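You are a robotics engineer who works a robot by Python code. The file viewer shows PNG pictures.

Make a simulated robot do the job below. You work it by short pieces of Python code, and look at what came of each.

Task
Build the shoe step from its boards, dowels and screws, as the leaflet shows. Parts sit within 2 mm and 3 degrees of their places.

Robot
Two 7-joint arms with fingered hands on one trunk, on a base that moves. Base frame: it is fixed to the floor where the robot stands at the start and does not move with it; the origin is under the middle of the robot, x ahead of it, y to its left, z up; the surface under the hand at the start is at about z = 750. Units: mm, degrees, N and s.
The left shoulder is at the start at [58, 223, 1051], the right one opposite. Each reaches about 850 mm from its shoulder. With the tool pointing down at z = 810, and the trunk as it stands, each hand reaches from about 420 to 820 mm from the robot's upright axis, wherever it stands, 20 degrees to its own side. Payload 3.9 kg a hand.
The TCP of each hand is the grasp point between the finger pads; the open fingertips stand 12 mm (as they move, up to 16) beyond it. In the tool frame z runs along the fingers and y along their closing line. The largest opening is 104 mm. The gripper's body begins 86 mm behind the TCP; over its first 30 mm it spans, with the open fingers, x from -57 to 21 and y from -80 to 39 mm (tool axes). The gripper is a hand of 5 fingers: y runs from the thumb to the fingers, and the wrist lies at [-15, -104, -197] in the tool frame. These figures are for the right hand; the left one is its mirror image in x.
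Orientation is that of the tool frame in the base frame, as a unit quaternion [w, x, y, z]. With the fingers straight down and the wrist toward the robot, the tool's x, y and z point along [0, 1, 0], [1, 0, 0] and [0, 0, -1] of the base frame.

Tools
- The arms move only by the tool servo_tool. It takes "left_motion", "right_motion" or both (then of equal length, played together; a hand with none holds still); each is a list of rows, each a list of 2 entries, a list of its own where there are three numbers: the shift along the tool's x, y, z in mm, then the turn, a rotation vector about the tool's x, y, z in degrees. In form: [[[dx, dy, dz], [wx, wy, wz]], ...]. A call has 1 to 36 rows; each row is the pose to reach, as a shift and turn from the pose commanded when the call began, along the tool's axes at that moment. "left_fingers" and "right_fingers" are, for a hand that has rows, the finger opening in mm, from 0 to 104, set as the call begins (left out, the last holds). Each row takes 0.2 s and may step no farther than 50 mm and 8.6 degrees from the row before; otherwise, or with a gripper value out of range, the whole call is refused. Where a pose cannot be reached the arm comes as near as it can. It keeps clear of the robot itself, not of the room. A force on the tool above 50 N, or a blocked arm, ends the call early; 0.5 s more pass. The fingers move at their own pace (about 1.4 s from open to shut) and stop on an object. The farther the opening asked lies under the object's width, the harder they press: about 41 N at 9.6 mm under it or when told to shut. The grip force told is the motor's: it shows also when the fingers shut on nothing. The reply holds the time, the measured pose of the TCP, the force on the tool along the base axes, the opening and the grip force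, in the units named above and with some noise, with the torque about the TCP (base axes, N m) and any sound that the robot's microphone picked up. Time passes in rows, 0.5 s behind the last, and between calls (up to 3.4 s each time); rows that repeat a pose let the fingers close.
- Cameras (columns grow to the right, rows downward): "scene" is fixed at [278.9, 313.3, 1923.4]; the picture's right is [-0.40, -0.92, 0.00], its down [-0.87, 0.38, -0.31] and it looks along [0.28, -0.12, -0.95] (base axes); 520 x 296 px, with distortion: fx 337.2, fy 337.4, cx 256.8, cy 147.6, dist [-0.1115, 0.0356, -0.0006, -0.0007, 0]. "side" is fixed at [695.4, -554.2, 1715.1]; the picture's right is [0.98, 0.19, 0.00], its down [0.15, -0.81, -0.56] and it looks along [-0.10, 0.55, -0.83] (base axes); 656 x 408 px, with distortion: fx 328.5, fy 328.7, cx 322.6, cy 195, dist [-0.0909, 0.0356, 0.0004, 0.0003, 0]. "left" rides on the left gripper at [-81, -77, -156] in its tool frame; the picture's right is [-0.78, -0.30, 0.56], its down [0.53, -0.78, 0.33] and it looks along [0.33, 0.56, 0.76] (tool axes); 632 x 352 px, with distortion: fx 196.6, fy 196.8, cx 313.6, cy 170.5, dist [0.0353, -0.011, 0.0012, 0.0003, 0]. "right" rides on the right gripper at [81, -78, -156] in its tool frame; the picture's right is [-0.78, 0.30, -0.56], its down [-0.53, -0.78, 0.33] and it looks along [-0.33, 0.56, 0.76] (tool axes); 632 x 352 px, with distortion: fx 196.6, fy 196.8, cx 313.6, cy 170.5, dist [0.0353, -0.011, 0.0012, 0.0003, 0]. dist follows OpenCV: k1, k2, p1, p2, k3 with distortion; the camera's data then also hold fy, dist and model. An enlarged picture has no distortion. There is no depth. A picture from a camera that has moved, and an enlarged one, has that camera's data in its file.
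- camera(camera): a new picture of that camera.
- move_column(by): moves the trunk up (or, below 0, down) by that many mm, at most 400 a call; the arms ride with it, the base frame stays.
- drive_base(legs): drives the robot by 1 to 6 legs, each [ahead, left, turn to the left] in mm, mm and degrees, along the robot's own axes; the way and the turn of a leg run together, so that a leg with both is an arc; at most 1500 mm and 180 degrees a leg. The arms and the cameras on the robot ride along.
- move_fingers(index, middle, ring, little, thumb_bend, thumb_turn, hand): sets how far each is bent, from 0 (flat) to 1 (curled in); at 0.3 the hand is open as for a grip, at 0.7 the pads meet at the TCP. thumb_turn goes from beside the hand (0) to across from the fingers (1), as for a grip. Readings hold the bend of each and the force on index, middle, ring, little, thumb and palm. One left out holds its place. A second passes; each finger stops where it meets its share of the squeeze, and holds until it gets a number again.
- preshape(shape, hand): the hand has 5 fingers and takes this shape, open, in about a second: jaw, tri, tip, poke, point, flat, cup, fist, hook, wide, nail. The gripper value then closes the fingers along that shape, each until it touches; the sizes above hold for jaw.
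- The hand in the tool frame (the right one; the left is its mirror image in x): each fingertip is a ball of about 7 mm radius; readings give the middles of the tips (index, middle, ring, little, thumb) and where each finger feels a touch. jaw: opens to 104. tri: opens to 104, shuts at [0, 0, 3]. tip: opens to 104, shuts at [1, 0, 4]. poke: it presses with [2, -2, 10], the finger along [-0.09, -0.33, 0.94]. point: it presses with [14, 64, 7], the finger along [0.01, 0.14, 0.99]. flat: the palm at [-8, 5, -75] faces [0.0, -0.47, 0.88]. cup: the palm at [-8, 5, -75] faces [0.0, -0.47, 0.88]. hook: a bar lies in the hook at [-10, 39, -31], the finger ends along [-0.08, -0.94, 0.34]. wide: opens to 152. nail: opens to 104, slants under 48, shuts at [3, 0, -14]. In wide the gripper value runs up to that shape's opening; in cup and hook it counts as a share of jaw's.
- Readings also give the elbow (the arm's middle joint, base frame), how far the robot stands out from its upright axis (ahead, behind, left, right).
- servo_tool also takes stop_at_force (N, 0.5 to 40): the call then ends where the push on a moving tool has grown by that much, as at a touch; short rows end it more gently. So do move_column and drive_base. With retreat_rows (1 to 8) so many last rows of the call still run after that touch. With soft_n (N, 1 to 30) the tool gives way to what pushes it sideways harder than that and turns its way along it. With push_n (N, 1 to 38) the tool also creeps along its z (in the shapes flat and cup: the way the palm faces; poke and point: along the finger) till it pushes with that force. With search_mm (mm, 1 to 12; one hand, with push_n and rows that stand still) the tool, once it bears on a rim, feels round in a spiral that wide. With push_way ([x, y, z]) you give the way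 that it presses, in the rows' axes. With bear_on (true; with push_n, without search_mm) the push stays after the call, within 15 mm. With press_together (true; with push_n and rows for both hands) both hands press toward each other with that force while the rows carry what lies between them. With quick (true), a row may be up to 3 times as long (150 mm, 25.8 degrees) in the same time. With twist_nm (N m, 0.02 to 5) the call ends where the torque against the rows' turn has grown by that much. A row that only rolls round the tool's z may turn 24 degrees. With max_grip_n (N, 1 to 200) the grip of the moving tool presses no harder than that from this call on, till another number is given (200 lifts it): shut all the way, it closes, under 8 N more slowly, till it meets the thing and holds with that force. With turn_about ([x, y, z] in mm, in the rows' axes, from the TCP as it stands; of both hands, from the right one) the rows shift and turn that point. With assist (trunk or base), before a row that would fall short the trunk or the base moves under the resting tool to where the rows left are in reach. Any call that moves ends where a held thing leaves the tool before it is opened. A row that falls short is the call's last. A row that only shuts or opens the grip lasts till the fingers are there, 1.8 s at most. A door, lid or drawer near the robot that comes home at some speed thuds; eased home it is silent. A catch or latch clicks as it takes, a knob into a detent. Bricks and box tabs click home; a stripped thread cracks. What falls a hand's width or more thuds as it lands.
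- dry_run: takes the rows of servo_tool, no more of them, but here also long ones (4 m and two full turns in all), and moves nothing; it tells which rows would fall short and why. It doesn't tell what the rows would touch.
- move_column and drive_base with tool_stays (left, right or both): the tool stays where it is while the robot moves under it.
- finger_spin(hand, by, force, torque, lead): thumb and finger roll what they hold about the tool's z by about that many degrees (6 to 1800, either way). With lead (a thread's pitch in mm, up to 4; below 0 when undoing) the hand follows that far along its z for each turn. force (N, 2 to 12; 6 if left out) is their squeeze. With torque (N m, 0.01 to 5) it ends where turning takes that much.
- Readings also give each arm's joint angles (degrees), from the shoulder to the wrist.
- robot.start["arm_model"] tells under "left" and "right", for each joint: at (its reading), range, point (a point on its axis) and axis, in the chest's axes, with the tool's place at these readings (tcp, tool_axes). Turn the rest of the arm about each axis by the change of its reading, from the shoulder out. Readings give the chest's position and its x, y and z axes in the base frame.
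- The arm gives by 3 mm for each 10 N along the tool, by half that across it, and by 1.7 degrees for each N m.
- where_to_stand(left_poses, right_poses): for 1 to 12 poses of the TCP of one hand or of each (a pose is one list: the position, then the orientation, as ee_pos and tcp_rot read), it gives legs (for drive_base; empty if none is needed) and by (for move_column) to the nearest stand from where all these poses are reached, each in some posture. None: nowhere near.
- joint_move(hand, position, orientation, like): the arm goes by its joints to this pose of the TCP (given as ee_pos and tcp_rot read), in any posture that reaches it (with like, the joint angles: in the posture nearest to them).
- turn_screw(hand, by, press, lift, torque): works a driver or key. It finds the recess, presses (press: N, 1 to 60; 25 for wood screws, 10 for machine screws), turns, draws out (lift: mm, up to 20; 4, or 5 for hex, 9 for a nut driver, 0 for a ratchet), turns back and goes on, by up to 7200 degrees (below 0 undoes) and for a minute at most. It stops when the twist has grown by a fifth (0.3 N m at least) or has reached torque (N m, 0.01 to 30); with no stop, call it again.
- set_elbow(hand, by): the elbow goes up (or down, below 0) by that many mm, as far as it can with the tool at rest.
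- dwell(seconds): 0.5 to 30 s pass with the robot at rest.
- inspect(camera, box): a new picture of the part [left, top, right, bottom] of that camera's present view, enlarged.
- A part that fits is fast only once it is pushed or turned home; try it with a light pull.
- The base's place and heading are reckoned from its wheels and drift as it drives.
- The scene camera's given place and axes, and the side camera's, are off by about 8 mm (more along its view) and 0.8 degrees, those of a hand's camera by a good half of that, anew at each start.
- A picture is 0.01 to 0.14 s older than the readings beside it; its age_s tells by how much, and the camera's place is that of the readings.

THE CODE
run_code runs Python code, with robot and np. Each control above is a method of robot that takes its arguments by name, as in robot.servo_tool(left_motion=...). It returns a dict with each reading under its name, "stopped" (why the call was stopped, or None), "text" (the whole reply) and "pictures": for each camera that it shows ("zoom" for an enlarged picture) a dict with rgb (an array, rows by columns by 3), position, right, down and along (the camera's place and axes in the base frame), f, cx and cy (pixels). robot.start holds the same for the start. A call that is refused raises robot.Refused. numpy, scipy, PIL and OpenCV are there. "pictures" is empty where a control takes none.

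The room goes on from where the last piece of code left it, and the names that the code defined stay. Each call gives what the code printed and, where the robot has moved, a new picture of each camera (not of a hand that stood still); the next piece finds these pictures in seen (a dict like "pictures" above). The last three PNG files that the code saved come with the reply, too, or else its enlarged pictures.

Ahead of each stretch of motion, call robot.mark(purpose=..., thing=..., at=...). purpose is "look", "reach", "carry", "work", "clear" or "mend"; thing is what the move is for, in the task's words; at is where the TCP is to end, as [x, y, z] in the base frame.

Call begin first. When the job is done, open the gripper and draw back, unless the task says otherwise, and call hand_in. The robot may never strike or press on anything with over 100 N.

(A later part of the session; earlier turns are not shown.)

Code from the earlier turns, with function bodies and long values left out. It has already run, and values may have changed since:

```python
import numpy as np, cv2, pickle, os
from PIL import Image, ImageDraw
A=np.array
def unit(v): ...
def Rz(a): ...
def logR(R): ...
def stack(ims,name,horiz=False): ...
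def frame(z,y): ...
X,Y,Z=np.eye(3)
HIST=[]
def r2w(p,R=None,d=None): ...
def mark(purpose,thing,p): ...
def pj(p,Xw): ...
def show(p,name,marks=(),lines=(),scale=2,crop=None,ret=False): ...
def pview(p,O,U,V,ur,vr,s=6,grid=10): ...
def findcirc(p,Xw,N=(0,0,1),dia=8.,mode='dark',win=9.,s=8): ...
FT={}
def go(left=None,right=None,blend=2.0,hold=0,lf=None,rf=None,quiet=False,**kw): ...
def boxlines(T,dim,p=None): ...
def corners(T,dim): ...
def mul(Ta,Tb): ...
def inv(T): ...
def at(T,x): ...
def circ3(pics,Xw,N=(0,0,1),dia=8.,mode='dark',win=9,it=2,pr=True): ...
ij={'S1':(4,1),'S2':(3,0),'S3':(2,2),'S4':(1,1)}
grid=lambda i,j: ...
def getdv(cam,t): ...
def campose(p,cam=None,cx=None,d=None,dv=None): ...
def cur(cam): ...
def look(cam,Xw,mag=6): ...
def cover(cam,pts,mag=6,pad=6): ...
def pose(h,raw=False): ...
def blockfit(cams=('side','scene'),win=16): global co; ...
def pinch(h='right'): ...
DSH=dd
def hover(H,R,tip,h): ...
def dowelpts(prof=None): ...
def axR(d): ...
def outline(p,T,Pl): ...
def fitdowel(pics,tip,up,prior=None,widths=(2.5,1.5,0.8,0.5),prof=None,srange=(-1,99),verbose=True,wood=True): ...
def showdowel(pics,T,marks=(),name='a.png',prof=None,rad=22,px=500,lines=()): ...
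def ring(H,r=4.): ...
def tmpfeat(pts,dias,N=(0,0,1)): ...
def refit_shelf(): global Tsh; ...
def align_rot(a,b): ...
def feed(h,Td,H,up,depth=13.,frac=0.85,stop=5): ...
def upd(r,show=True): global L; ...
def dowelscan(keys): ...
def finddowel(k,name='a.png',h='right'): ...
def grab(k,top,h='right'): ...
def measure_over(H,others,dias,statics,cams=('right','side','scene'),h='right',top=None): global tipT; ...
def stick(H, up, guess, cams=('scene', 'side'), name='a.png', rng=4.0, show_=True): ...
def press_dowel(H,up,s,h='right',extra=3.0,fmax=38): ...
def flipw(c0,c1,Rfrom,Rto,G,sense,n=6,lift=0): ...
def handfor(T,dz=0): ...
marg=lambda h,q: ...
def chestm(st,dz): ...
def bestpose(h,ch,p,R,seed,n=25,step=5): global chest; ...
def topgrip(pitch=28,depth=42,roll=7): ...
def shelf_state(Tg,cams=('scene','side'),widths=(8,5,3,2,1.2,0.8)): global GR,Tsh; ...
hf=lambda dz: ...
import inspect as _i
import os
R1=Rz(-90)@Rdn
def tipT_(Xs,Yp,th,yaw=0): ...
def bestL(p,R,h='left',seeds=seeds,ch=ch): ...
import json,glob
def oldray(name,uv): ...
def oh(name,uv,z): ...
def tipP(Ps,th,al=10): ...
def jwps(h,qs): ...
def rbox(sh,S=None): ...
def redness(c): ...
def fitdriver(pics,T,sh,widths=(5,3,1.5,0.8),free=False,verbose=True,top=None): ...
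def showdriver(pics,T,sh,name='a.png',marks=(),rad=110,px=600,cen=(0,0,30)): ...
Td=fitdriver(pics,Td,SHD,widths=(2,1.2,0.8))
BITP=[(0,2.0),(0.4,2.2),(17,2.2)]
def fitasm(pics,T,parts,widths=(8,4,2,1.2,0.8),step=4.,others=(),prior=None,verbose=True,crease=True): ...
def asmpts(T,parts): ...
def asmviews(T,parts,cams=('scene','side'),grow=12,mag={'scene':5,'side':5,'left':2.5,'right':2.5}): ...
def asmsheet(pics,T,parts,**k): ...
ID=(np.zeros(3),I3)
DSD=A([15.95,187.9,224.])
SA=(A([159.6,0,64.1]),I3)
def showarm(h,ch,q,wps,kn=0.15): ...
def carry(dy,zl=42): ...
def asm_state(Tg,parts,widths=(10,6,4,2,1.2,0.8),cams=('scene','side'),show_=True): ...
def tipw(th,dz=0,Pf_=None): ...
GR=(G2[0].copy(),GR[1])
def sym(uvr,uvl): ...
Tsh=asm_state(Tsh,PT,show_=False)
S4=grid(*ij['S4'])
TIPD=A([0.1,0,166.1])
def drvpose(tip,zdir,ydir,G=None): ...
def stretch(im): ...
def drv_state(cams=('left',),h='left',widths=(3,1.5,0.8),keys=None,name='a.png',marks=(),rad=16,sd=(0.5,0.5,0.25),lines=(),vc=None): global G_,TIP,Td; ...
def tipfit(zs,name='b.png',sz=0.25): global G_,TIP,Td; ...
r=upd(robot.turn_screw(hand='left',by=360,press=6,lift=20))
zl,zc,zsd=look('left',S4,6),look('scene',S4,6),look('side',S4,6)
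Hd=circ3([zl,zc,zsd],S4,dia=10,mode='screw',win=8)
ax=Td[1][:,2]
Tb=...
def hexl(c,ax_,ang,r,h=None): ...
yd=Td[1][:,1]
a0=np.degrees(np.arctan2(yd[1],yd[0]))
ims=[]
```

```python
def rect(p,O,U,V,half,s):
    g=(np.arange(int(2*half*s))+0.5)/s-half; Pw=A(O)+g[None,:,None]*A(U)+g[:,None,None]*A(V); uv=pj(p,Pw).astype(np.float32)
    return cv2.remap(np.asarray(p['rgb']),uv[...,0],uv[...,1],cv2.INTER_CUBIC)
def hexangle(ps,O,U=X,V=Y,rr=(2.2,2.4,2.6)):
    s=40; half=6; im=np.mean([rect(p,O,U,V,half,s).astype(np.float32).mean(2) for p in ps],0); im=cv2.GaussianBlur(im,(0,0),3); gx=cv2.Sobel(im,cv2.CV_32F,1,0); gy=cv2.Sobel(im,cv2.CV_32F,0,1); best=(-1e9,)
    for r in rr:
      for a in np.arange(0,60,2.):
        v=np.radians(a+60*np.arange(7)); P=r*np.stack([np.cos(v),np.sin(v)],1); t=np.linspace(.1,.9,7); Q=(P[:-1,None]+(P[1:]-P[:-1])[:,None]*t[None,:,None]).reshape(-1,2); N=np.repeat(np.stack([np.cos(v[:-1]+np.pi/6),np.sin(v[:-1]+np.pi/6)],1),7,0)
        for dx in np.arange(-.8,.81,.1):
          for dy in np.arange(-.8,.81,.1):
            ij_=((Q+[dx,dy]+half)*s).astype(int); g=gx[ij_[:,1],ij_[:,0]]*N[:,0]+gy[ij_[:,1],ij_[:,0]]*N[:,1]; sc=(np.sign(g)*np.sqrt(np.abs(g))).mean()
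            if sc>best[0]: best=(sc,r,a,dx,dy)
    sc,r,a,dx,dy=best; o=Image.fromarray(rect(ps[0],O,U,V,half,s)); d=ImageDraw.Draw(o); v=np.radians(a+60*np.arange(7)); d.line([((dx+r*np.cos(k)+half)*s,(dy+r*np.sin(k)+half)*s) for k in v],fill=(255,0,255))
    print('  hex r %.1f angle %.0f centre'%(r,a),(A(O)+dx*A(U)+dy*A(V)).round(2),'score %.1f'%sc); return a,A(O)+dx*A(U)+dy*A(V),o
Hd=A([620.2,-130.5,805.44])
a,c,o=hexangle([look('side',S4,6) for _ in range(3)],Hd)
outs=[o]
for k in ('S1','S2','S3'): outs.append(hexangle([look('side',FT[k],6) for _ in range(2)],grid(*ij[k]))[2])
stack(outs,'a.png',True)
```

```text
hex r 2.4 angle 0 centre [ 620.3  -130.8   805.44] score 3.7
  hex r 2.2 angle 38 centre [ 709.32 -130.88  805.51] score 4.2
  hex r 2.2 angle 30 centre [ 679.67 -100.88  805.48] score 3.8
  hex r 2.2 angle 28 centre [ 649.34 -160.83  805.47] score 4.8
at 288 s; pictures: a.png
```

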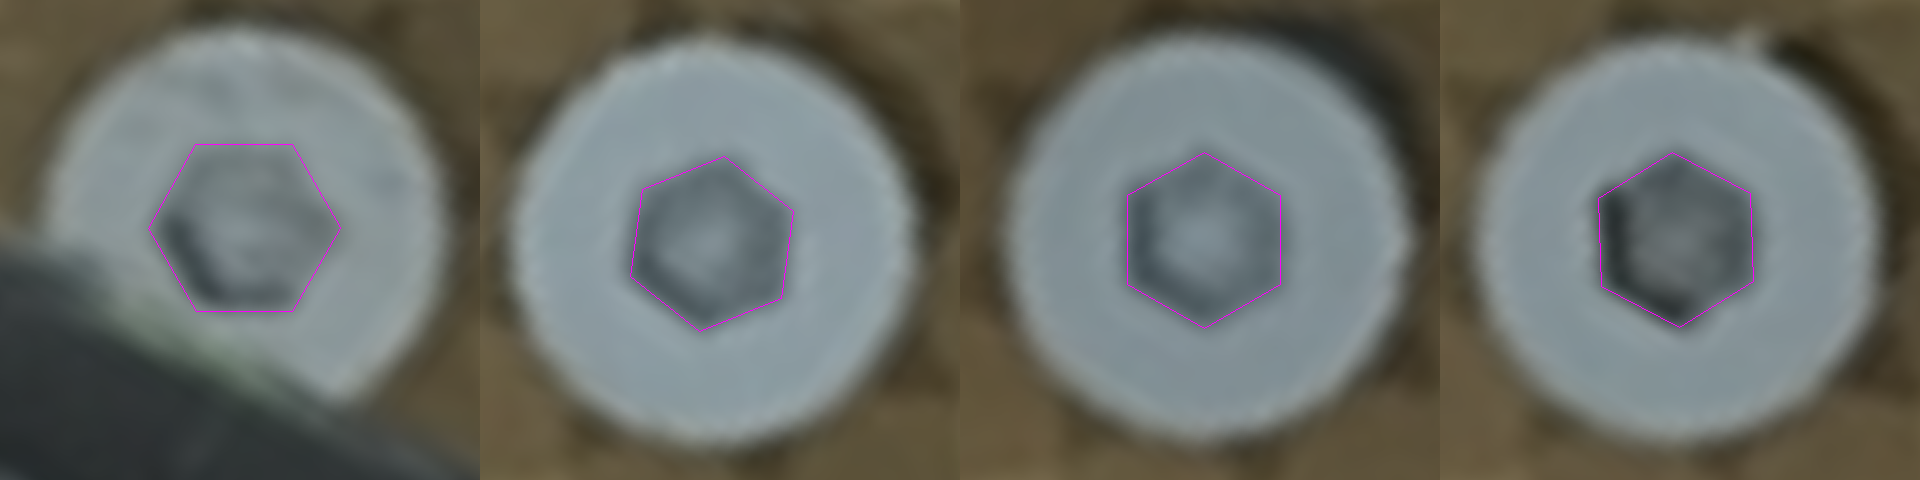

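```python
BITP=[(0,2.05),(0.2,2.12),(17,2.12)]
def tip2(cams=('left','scene'),keys=None,name='a.png',lines=(),sz=0.4,ang=None):
    global TIP
    drv_state(keys=keys,name='t.png'); ax=Td[1][:,2]; zs=[look(c,TIP,6) for c in cams]; t0=TIP.copy()
    Tb=fitdowel(zs,t0,-ax,prof=BITP,srange=(-1,14),wood=False,widths=(2.0,1.0,0.6),prior=lambda t:np.concatenate([(t[1][:,2]+ax)/0.003,[(t[0]-t0)@ax/sz]]))
    TIP=Tb[0]; ims=[]
    for z in zs:
        t,R=campose(z); rr=int(10*z['f']/((TIP-t)@R[:,2])); Pl=dowelpts(BITP); idx,_=outline(z,Tb,Pl)
        ln=[at(Tb,Pl[list(idx)+[idx[0]]])] if ang is None else hexl(TIP,ax,ang,2.25,15)
        ims.append(show(z,None,lines=ln+list(lines),crop=(TIP,rr),scale=250/rr)); ims.append(show(z,None,crop=(TIP,rr),scale=250/rr))
    stack(ims,name,True); return TIP
tp=tip2(); p,R=pose('left'); Q=Rz(-13)
tg=Hd+[0,0,2.2]
mark('mend','screw',tg+Q@(p-tp))
go(left=[(tg+Q@(p-tp),Q@R,3,5.)],blend=1,hold=1)
tp=tip2(keys=['S1','S2','S3','B1','B2','B3','B4','B5'],ang=0,lines=[ring(Hd,5)]); print('head-tip',(Hd-tp).round(2))
```

```text
driver [ 614.37 -131.72  974.75] z [ 0.02  0.01 -1.  ] y [ 0.02 -1.   -0.01] sd [0.06 0.06 0.08 0.07 0.07 0.21] [('left', 131, 101)] 
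  driver in tool [-1.7  1.3 -7.6] [ 1.23 -0.1   6.21] tip in tool [ -1.7  -2.3 158.5] tip [ 617.17 -129.32  808.69]
dowel tip [ 616.16 -128.93  808.78] up [-0.02 -0.01  1.  ] sd [0.12 0.1  0.32 0.17 0.18] [('left', 30, 23), ('scene', 37, 19)]
t=289.6 stopped=None | left joints allow a turn about the tool's z of: [10.0, -120.0]
  L [ 620.4 -132.8  966.5] z [ 0.01 -0.01 -1.  ] y [-0.1  -0.99  0.01] F [-0.4  0.2 -2.8] M [ 0.01 -0.02  0.  ] gap 26.1 grip 40.8 q [ 92   3 -45  45  71 -83 -32]
  loc left ['S1', 'S2', 'B2', 'B3', 'B4', 'B5'] dv [ 0.3   0.59 -1.05 -0.09 -0.14 -0.08] rms 0.10 max 0.24
driver [ 618.82 -132.54  974.68] z [ 0.02  0.01 -1.  ] y [-0.21 -0.98 -0.01] sd [0.05 0.08 0.08 0.09 0.06 0.24] [('left', 135, 98)] 
  driver in tool [-1.7  1.3 -7.6] [ 1.29 -0.11  6.57] tip in tool [ -1.7  -2.4 158.5] tip [ 621.54 -131.21  808.61]
dowel tip [ 620.83 -130.64  808.71] up [-0.02 -0.01  1.  ] sd [0.11 0.12 0.34 0.17 0.17] [('left', 29, 24), ('scene', 37, 25)]
head-tip [-0.63  0.14 -3.27]
at 290 s; pictures: scene, left, side, t.png, a.png
```

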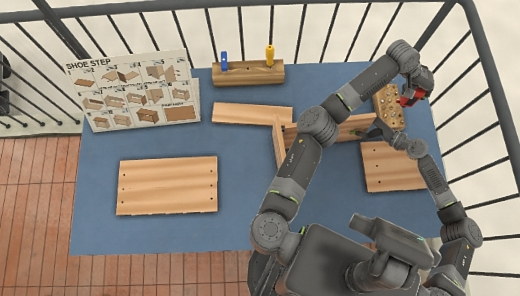

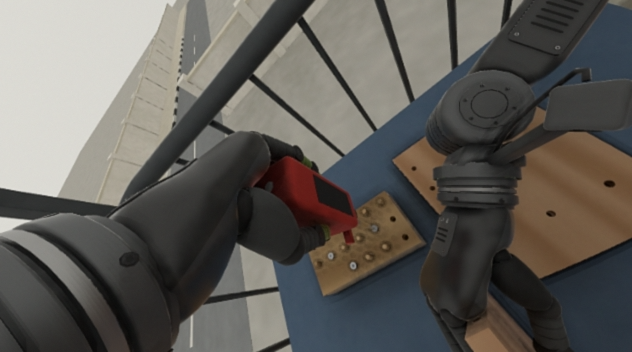

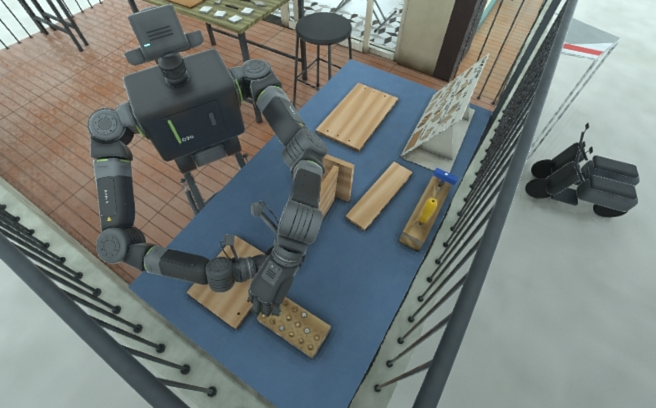

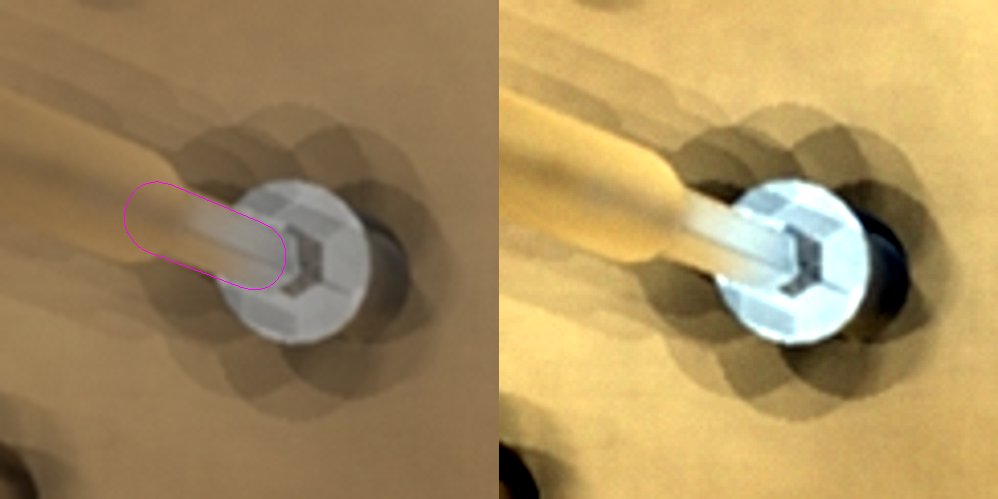

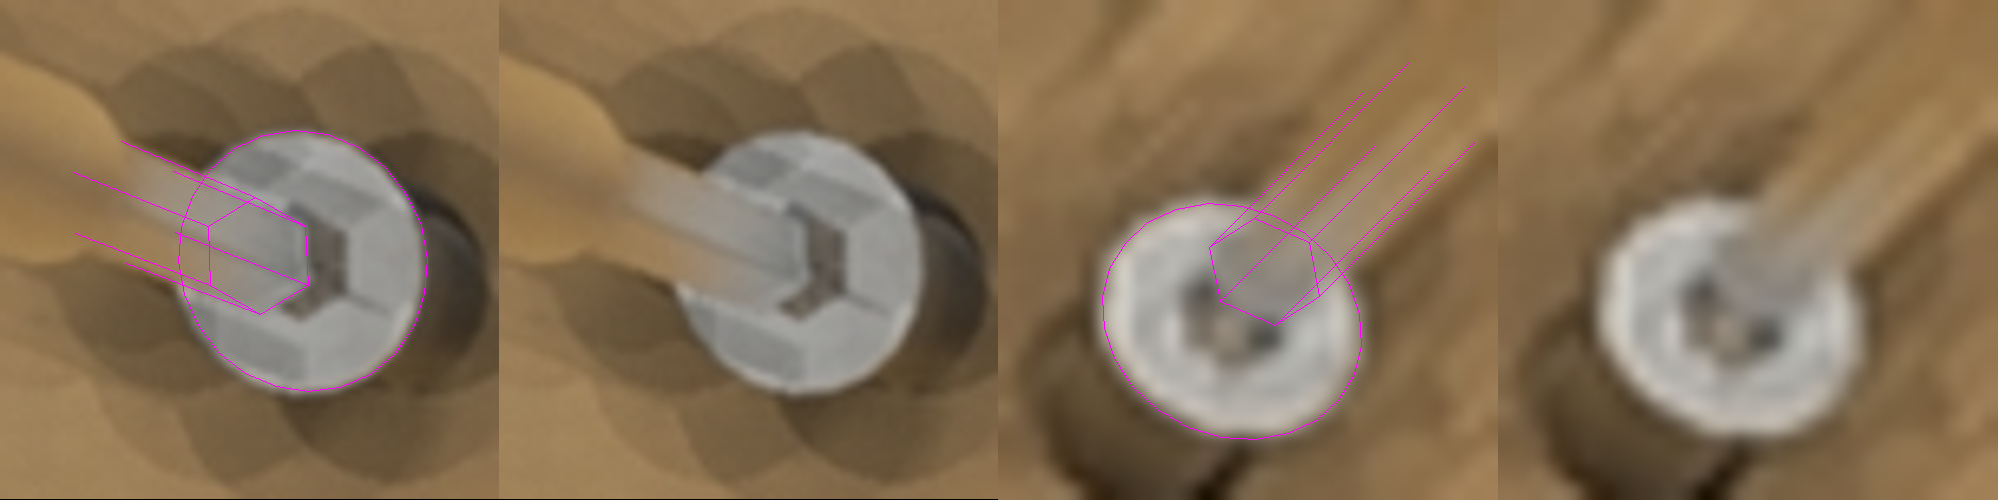

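```python
p,R=pose('left')
rows=[[[float(v) for v in R.T@A(d)],[0,0,0]] for d in ([-.45,.1,-1.5],[-.45,.1,-3],[-.45,.1,-4.5],[-.45,.1,-6],[-.45,.1,-7.5],[-.45,.1,-9])]
upd(robot.servo_tool(left_motion=rows,stop_at_force=3))
tp=tip2(keys=['S1','S2','S3','B1','B2','B3','B4','B5'],ang=0,lines=[ring(Hd,5)],sz=0.1); print('head-tip',(Hd-at(Td,TIPD)).round(2))
```

```text
t=291.5 stopped=stopped in row 6 (left hand): the force on the tool changed by as much as was asked; the commanded pose now lies on the row's line, as far along as the tool got | left joints allow a turn about the tool's z of: [20.0, -120.0] | stopped in row 6 (left hand): the force on the tool changed by as much as was asked; the commanded pose now lies on the row's line, as far along as the tool got
  L [ 620.5 -130.4  961.7] z [ 0.01 -0.01 -1.  ] y [-0.1  -0.99  0.01] F [ 0.1  0.4 -0.4] M [ 0.   -0.03  0.02] gap 26.3 grip 40.9 q [ 91   4 -45  46  71 -82 -32]
  R [556.5  45.4 843.1] z [ 0.02  0.9  -0.43] y [0.97 0.09 0.22] F [-0.2 -1.5 -0.1] M [0.02 0.02 0.05] gap 7.6 grip 40.7 q [ 64  20 -68  76 124 -34  -7]
  loc left ['S1', 'S2', 'B2', 'B3', 'B4', 'B5'] dv [ 0.76 -0.33  0.67 -0.03 -0.09 -0.05] rms 0.08 max 0.21
driver [ 618.32 -131.83  968.68] z [ 0.02  0.01 -1.  ] y [-0.21 -0.98 -0.01] sd [0.06 0.1  0.11 0.1  0.07 0.24] [('left', 135, 99)] 
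  driver in tool [-1.6  1.3 -7.6] [ 1.34 -0.14  6.6 ] tip in tool [ -1.7  -2.5 158.4] tip [ 621.01 -130.31  802.61]
dowel tip [ 621.4  -131.08  802.63] up [-0.01 -0.01  1.  ] sd [0.07 0.08 0.11 0.17 0.17] [('left', 29, 7), ('scene', 37, 30)]
head-tip [-0.81 -0.19  2.83]
at 292 s; pictures: scene, left, side, t.png, a.png
```

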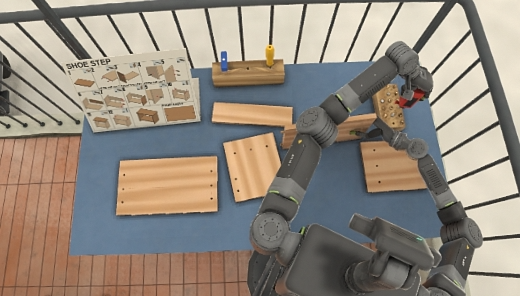

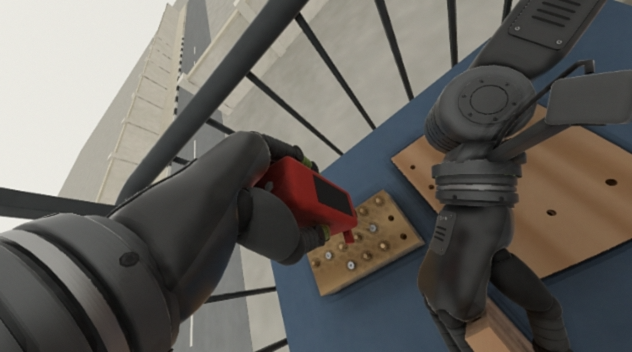

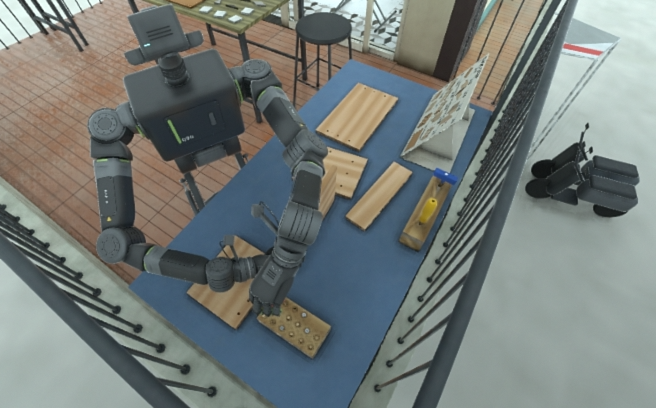

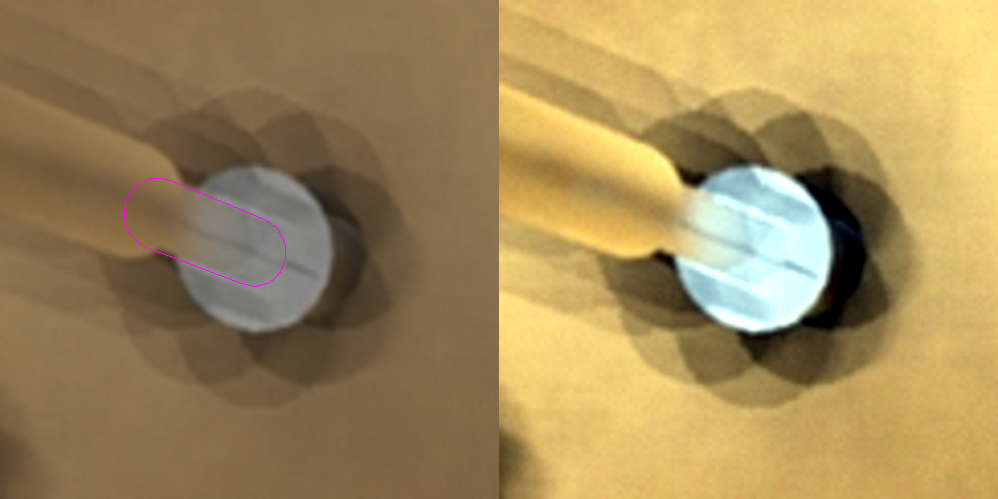

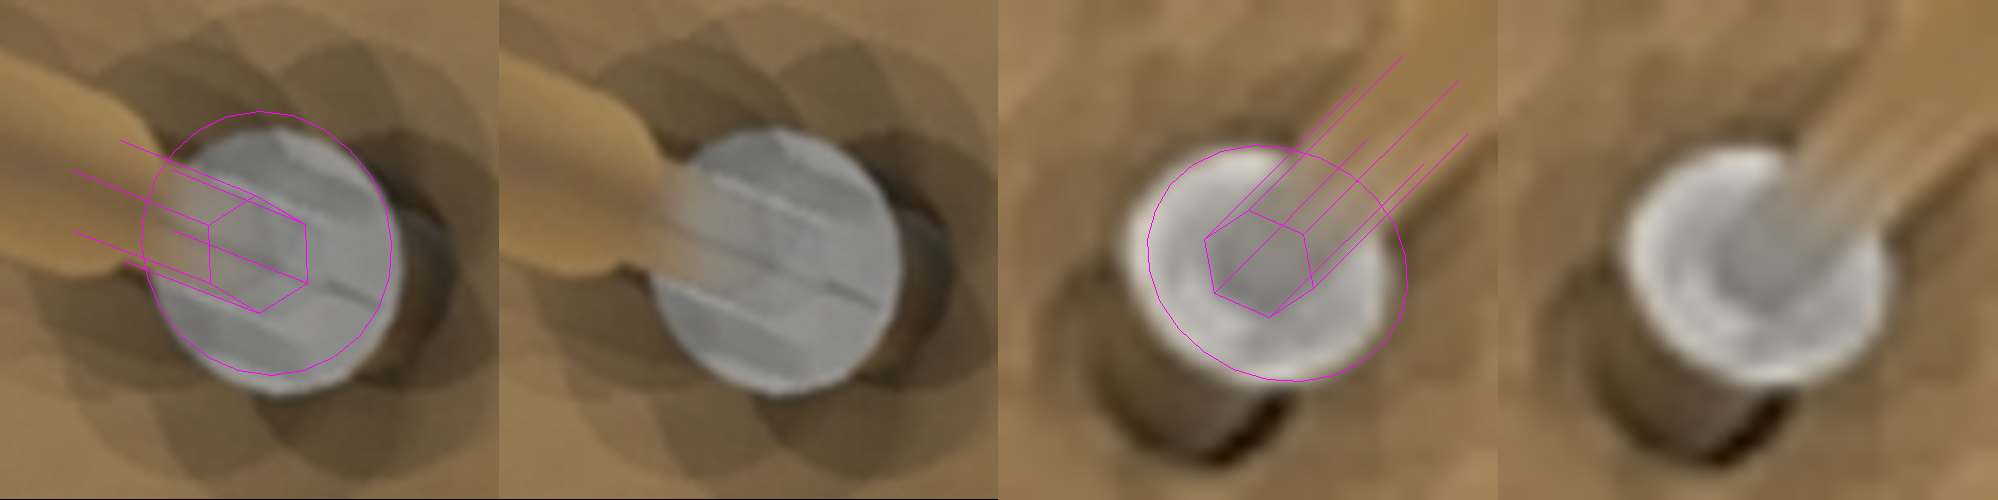

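```python
fs=sorted(glob.glob('pics/*_side.json'),key=lambda f:int(os.path.basename(f).split('_')[0])); fc=sorted(glob.glob('pics/*_scene.json'),key=lambda f:int(os.path.basename(f).split('_')[0]))
print(fs[-9:],fc[-9:]); print(json.load(open(fs[-1])).keys())
def cropf(f,box,s): im=Image.open(f.replace('.json','.png')).convert('RGB').crop(box); return im.resize((im.width*s,im.height*s),Image.BICUBIC)
stack([cropf(f,(270,110,380,260),4) for f in fs[-5:]],'a.png',True)
stack([cropf(f,(215,90,340,210),4) for f in fc[-5:]],'b.png',True)
for h_ in HIST[-7:]: print(h_['time_s'],r2w(h_['left_elbow']).round(),h_['right_wrist_force'],[l for l in h_['text'].split('\n') if 'sound' in l or 'heard' in l])
Tg=mul(pose('right'),inv(GR)); pv=asmviews(Tg,[(ID,A(DSH)+[380,20,300])]); stack([show(p,None,scale=1.3) for p in pv],'c.png',True)
```

```text
['pics/948_side.json', 'pics/959_side.json', 'pics/973_side.json', 'pics/990_side.json', 'pics/1004_side.json', 'pics/1020_side.json', 'pics/1032_side.json', 'pics/1074_side.json', 'pics/1089_side.json'] ['pics/948_scene.json', 'pics/959_scene.json', 'pics/973_scene.json', 'pics/990_scene.json', 'pics/1004_scene.json', 'pics/1020_scene.json', 'pics/1032_scene.json', 'pics/1074_scene.json', 'pics/1089_scene.json']
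dict_keys(['position', 'right', 'down', 'along', 'f', 'cx', 'cy', 'fy', 'dist', 'model', 'age_s'])
185.5 [ 146.  889. 1084.] [-0.6, 2.9, 13.3] []
190.1 [ 378.  643. 1083.] [-4.9, 4.1, 13.2] []
194.1 [ 495.  221. 1048.] [-1.6, 1.2, 3.0] []
194.8 [ 494.  217. 1044.] [-1.4, 0.7, 3.7] []
288.3 [ 494.  222. 1032.] [-0.1, -1.0, -0.7] []
289.6 [ 490.  212. 1050.] [0.0, -1.7, -0.2] []
291.5 [ 491.  210. 1043.] [-0.7, -1.3, -0.1] []
at 292 s; pictures: none, as the robot has not moved
```

View /workdir/runs/start0/a.png

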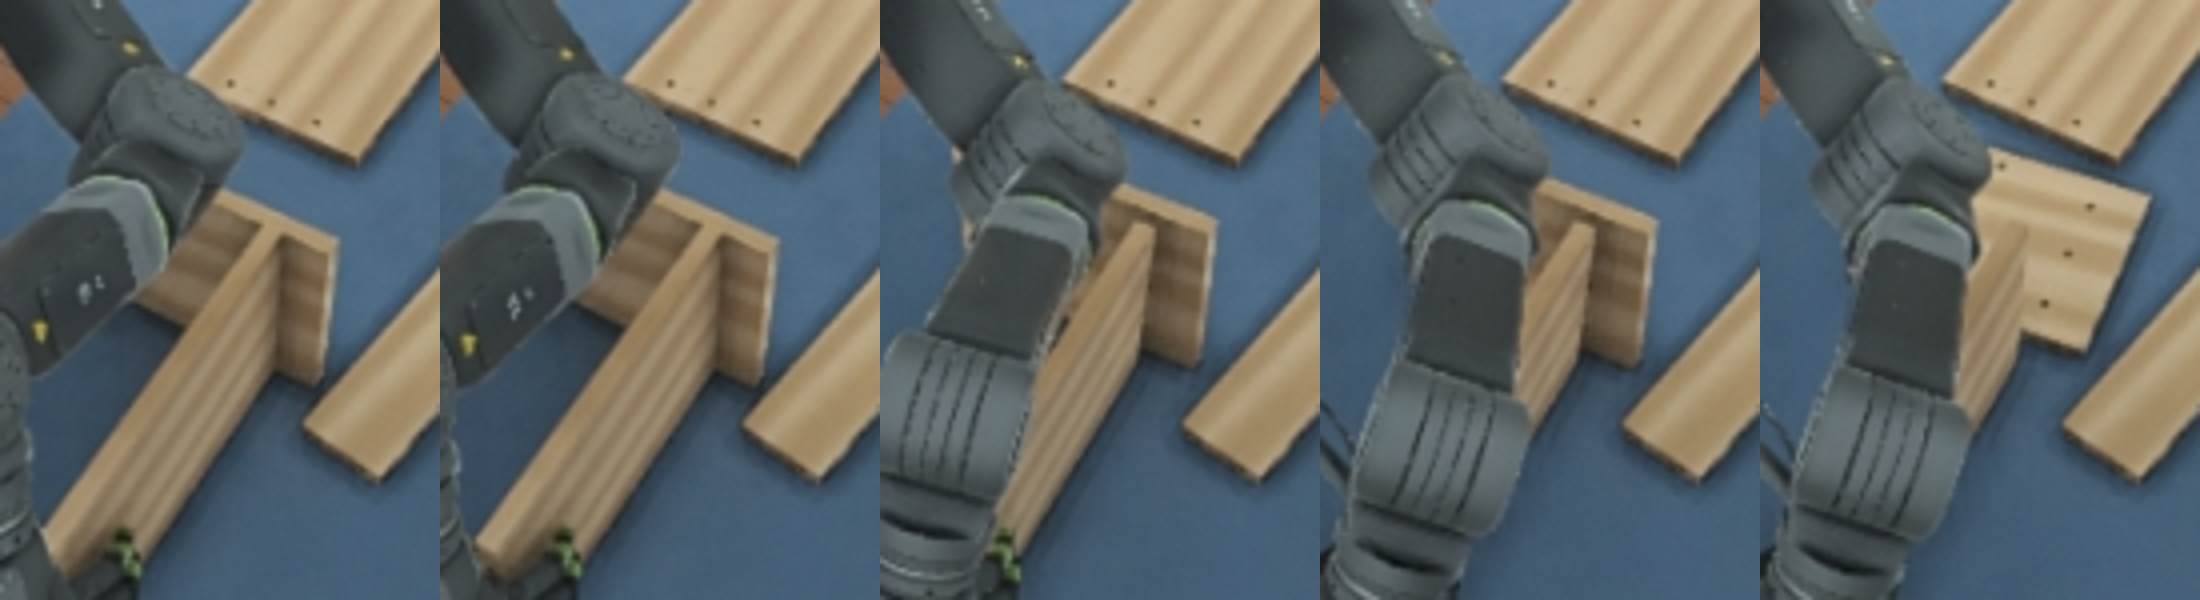

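View /workdir/runs/start0/b.png

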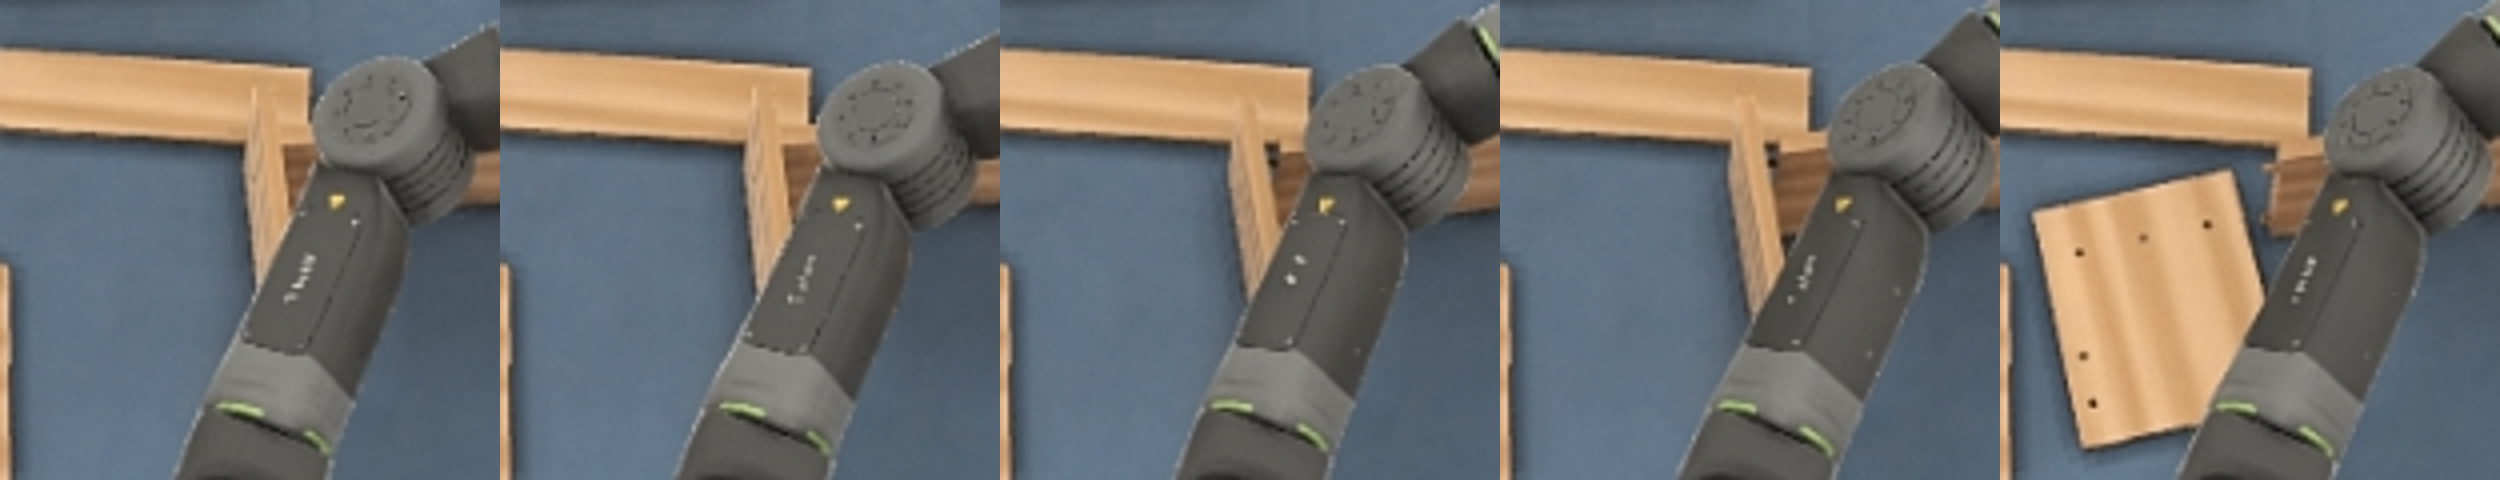

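View /workdir/runs/start0/c.png

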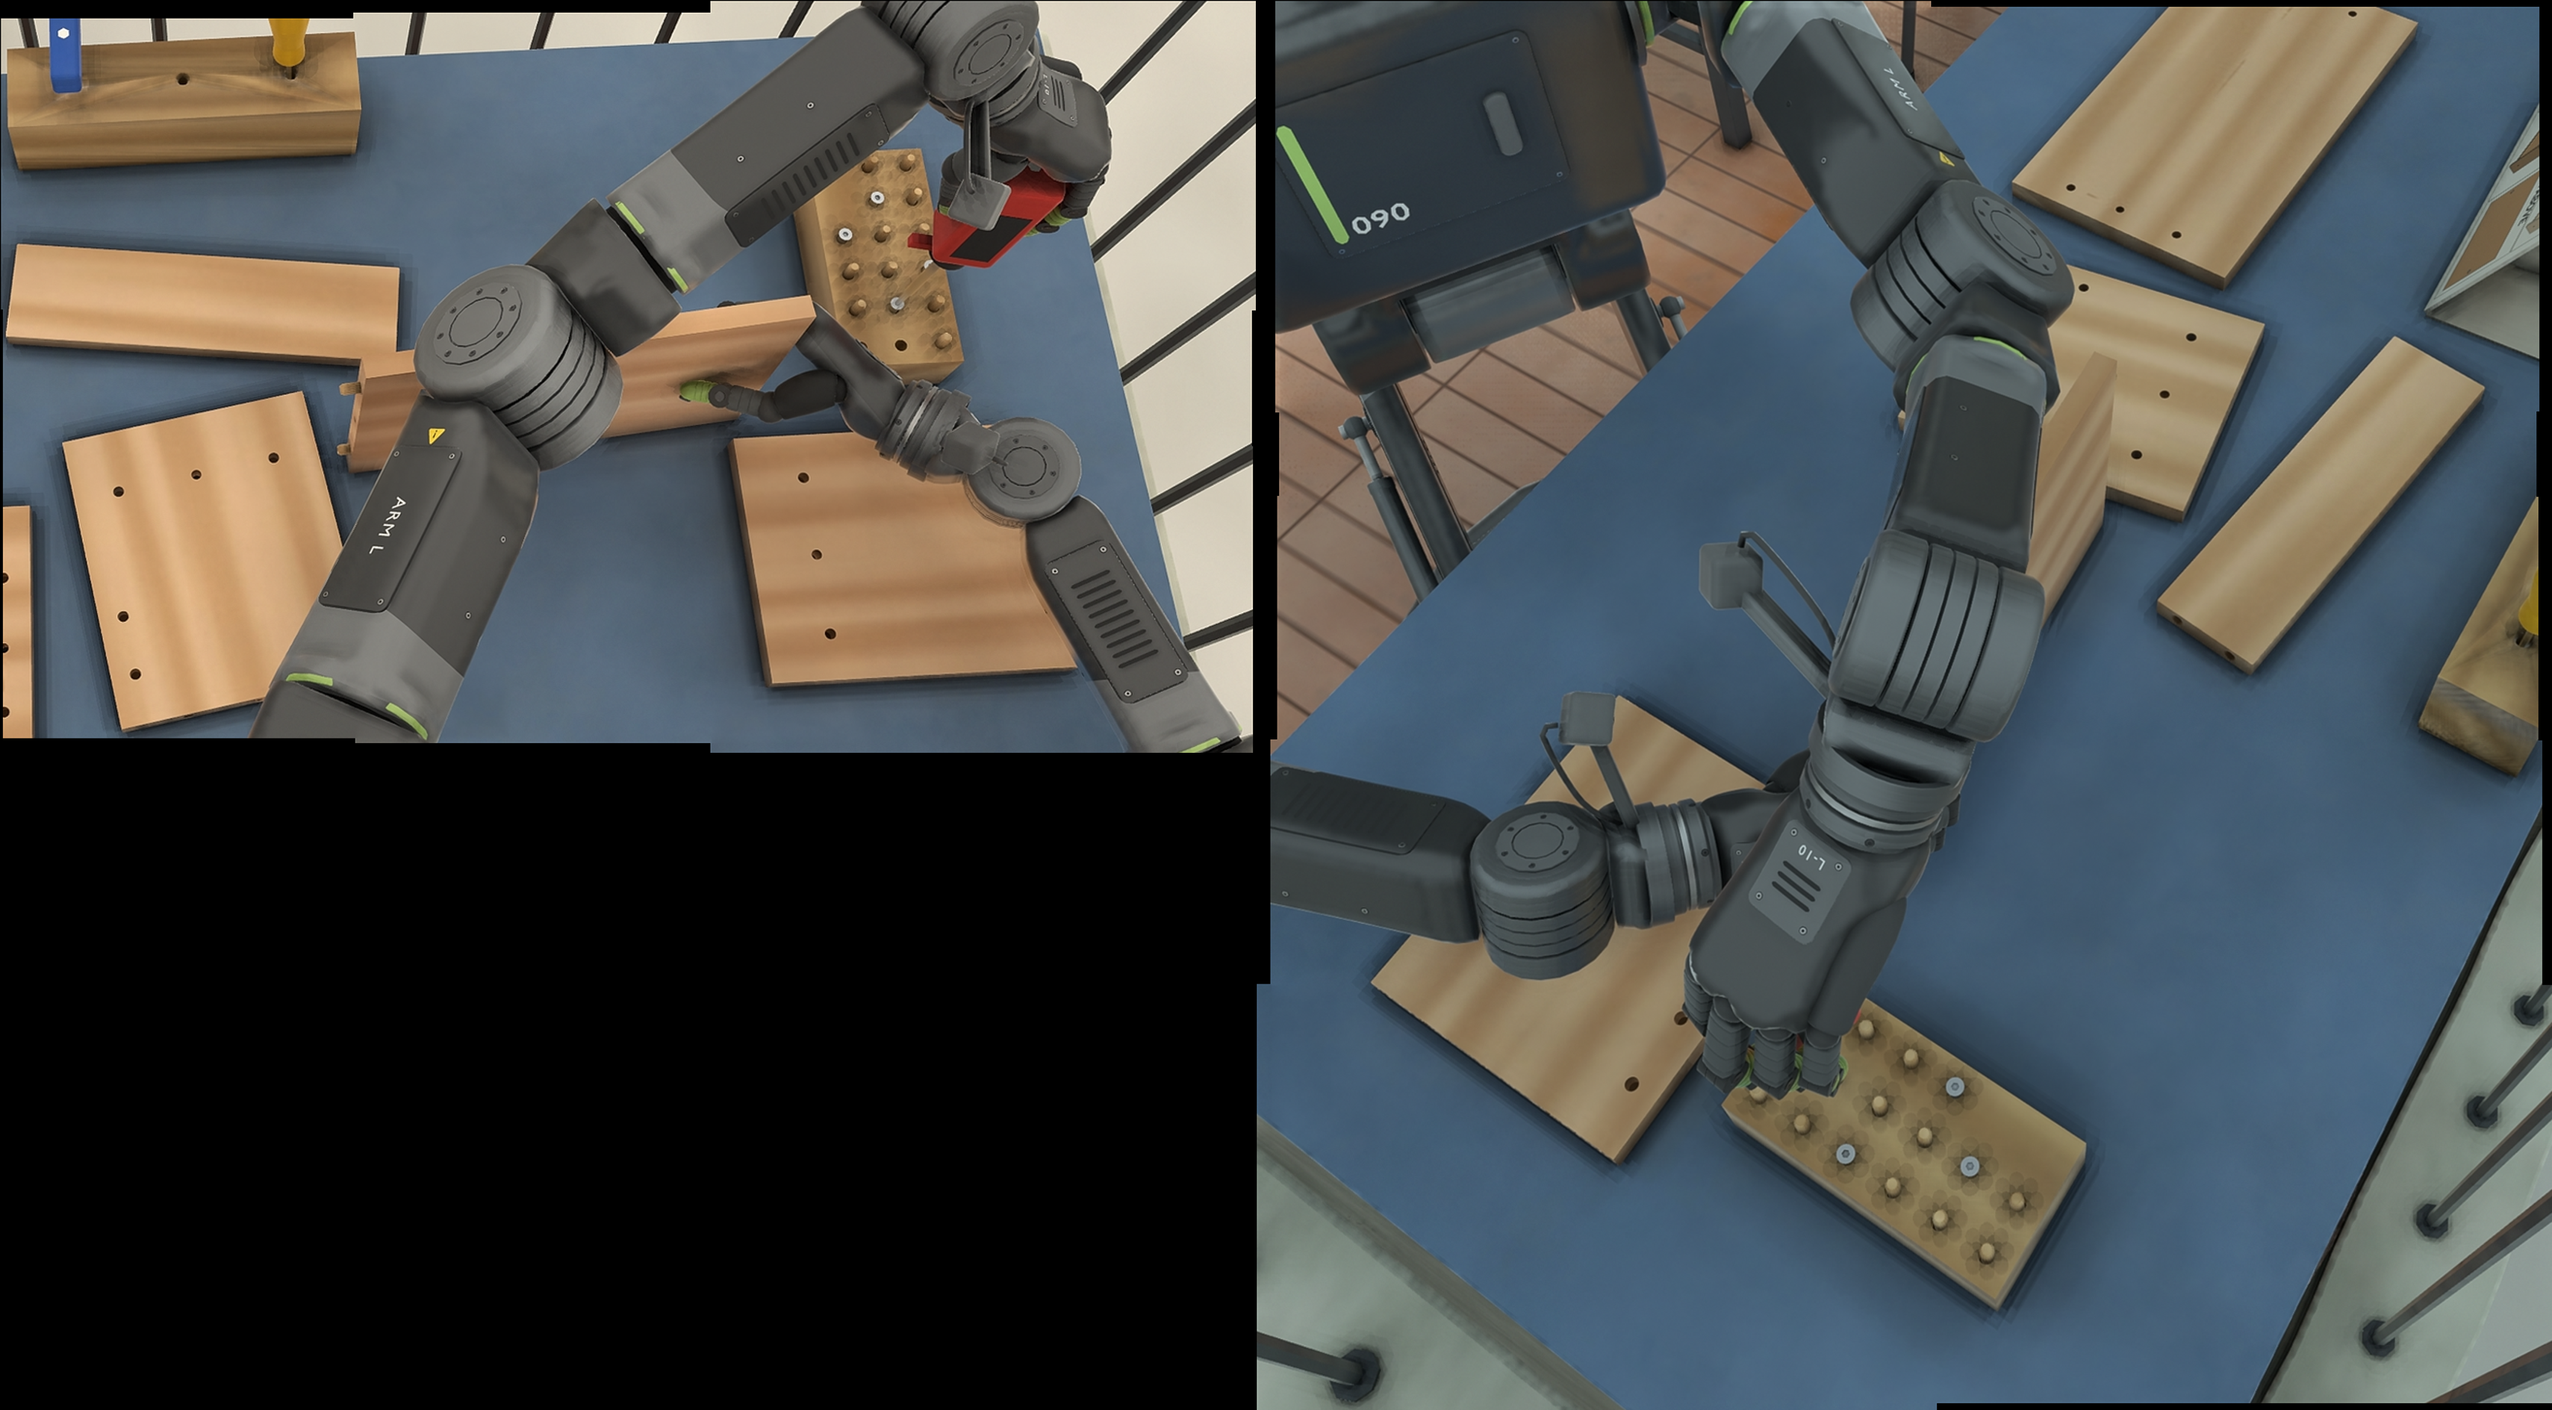

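```python
def oldpic(f,cam,up=4):
    j=json.load(open(f)); im=np.asarray(Image.open(f.replace('.json','.png')).convert('RGB')); im=cv2.resize(im,None,fx=up,fy=up,interpolation=cv2.INTER_CUBIC)
    j=dict(j,cam=cam,rgb=im,f=j['f']*up,fy=j['fy']*up,cx=(j['cx']+.5)*up-.5,cy=(j['cy']+.5)*up-.5); return j
T190=(A([554.86,137.82,844.48]),Tsh[1].copy()); ims=[]
for i,(f1,f2) in enumerate(zip(fs[-4:-1],fc[-4:-1])):
    pics=[oldpic(f1,'side'),oldpic(f2,'scene')]
    best=None
    for dy,yw in ((0,0),(12,5),(16,8)):
        g=mul(T190,SA); g=(g[0]+[-dy*0.8,dy,0],Rz(yw)@g[1])
        Ta=fitasm(pics,g,[(ID,DSD)],widths=(8,5,3,2),others=[T190+(DSH,)],verbose=False)
        if best is None or FITQ>best[0]: best=(FITQ,Ta)
    Ta=best[1]; Ts=fitasm(pics,T190,[(ID,DSH)],widths=(10,6,3,2),others=[Ta+(DSD,)],verbose=False); g=mul(T190,SA)
    print(f1,best[0],'side moved',(Ta[0]-g[0]).round(1),logR(Ta[1]@g[1].T).round(1),'shelf moved',(Ts[0]-T190[0]).round(1),logR(Ts[1]@T190[1].T).round(1))
    for p in pics:
        t,R=campose(p); rr=int(170*p['f']/((g[0]-t)@R[:,2])); ims.append(show(p,None,lines=[l for T,d in ((Ta,DSD),(Ts,DSH)) for l in boxlines(T,d,p)],crop=(g[0],rr),scale=200/rr))
stack(ims,'a.png',True)
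Ts=fitasm(asmviews(T190,[(ID,DSH)],grow=25),T190,[(ID,DSH)],widths=(14,10,6,3,2,1)); print((Ts[0]-T190[0]).round(1),logR(Ts[1]@T190[1].T).round(1)); Tsh=Ts
Image.open('a.png').save('a.png')
```

```text
pics/1020_side.json 154 side moved [-2.6  1.  -0.6] [0.2 0.  0.6] shelf moved [-0.4  8.   4.4] [0.2 0.1 0.1]
pics/1032_side.json 132 side moved [-12.3  10.3  -0.2] [-0.1  0.1  3.8] shelf moved [-5.4  6.2  0.4] [-1.5  2.8  3.9]
pics/1074_side.json 153 side moved [-12.3  10.4  -0.3] [-0.1  0.1  3.8] shelf moved [-4.4  6.1 -1.3] [-0.4  2.9  4.1]
asm [549.77 138.66 845.37] sd [0.02 0.02 0.07 0.02 0.01 0.01] [('scene', 234, 205), ('side', 117, 77)]
[-5.1  0.8  0.9] [-0.1  1.5  3.6]
at 292 s; pictures: none, as the robot has not moved
```

View /workdir/runs/start0/a.png

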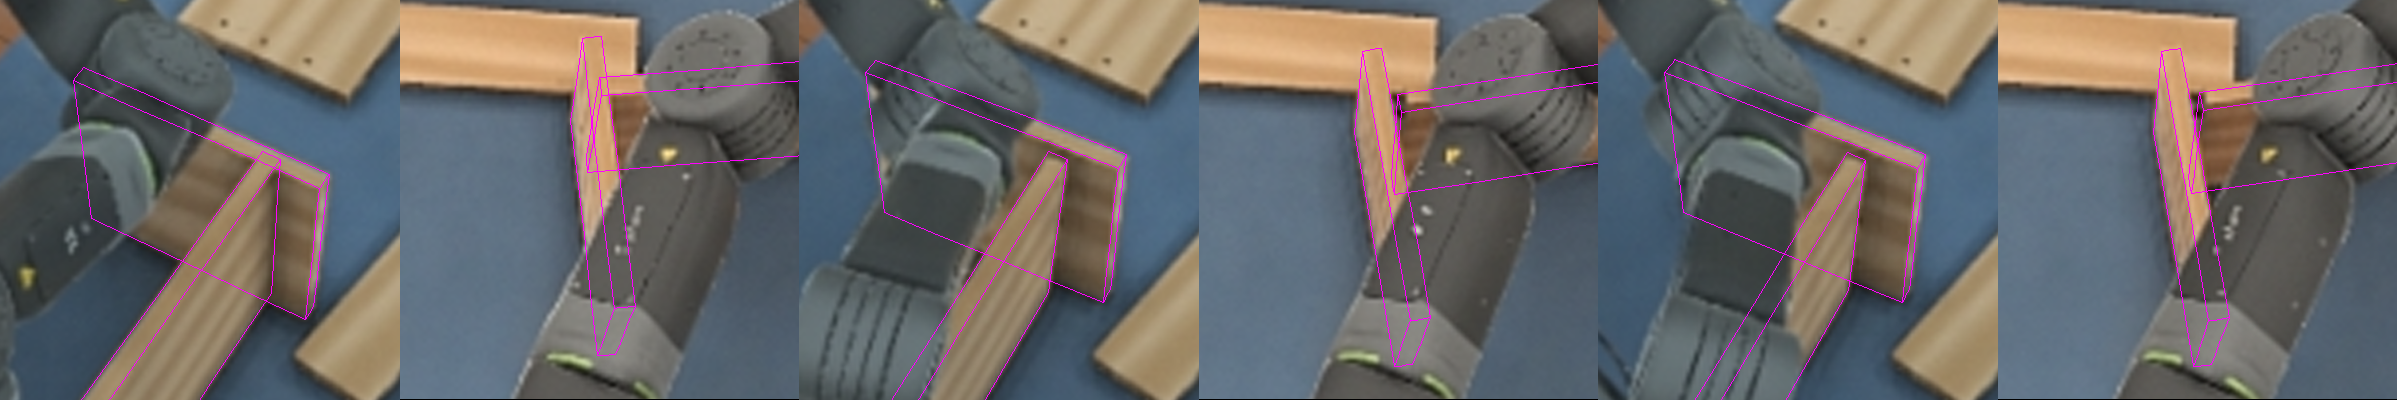

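```python
aS=Tsh[1][:,0]; HE=[at(Tsh,[DSH[0]/2,b,0]) for b in (60,-60)]
ims=[]
for H in HE:
    z=look('scene',H+aS*6,6); t,R=campose(z); rr=int(22*z['f']/((H-t)@R[:,2])); ax_=axR(aS); th=np.linspace(0,2*np.pi,25)
    ims.append(show(z,None,lines=[H+aS*s_+4*(np.cos(th)[:,None]*ax_[:,0]+np.sin(th)[:,None]*ax_[:,1]) for s_ in (0,10,15)],crop=(H+aS*6,rr),scale=250/rr)); ims.append(show(z,None,crop=(H+aS*6,rr),scale=250/rr))
    print(H.round(1)); stick(H,aS,12.,cams=('scene',),rng=6,show_=False)
stack(ims,'a.png',True)
g=(A([462,415,758.3]),Rz(10)@R1); pv=asmviews(g,[(ID,DSD)],grow=30); TA=fitasm(pv,g,[(ID,DSD)],widths=(20,14,10,6,3,2,1),others=[Tsh+(DSH,)]); print(logR(TA[1]@R1.T).round(2),corners(TA,DSD)[:4].round(1)); asmsheet(pv,TA,[(ID,DSD)],name='b.png')
```

```text
[534.6 289.4 785.3]
  sticks out 9.3 [9.3]
[537.6 289.8 905.2]
  sticks out 13.8 [13.8]
asm [463.36 393.93 766.42] sd [0.04 0.02 0.06 0.03 0.04 0.02] [('scene', 174, 90), ('side', 160, 81)]
[-5.02 -0.43  9.83] [[557.8 505.8 766.1]
 [337.  468.  766.1]
 [589.4 321.3 782.6]
 [368.7 283.5 782.6]]
at 292 s; pictures: a.png, b.png
```

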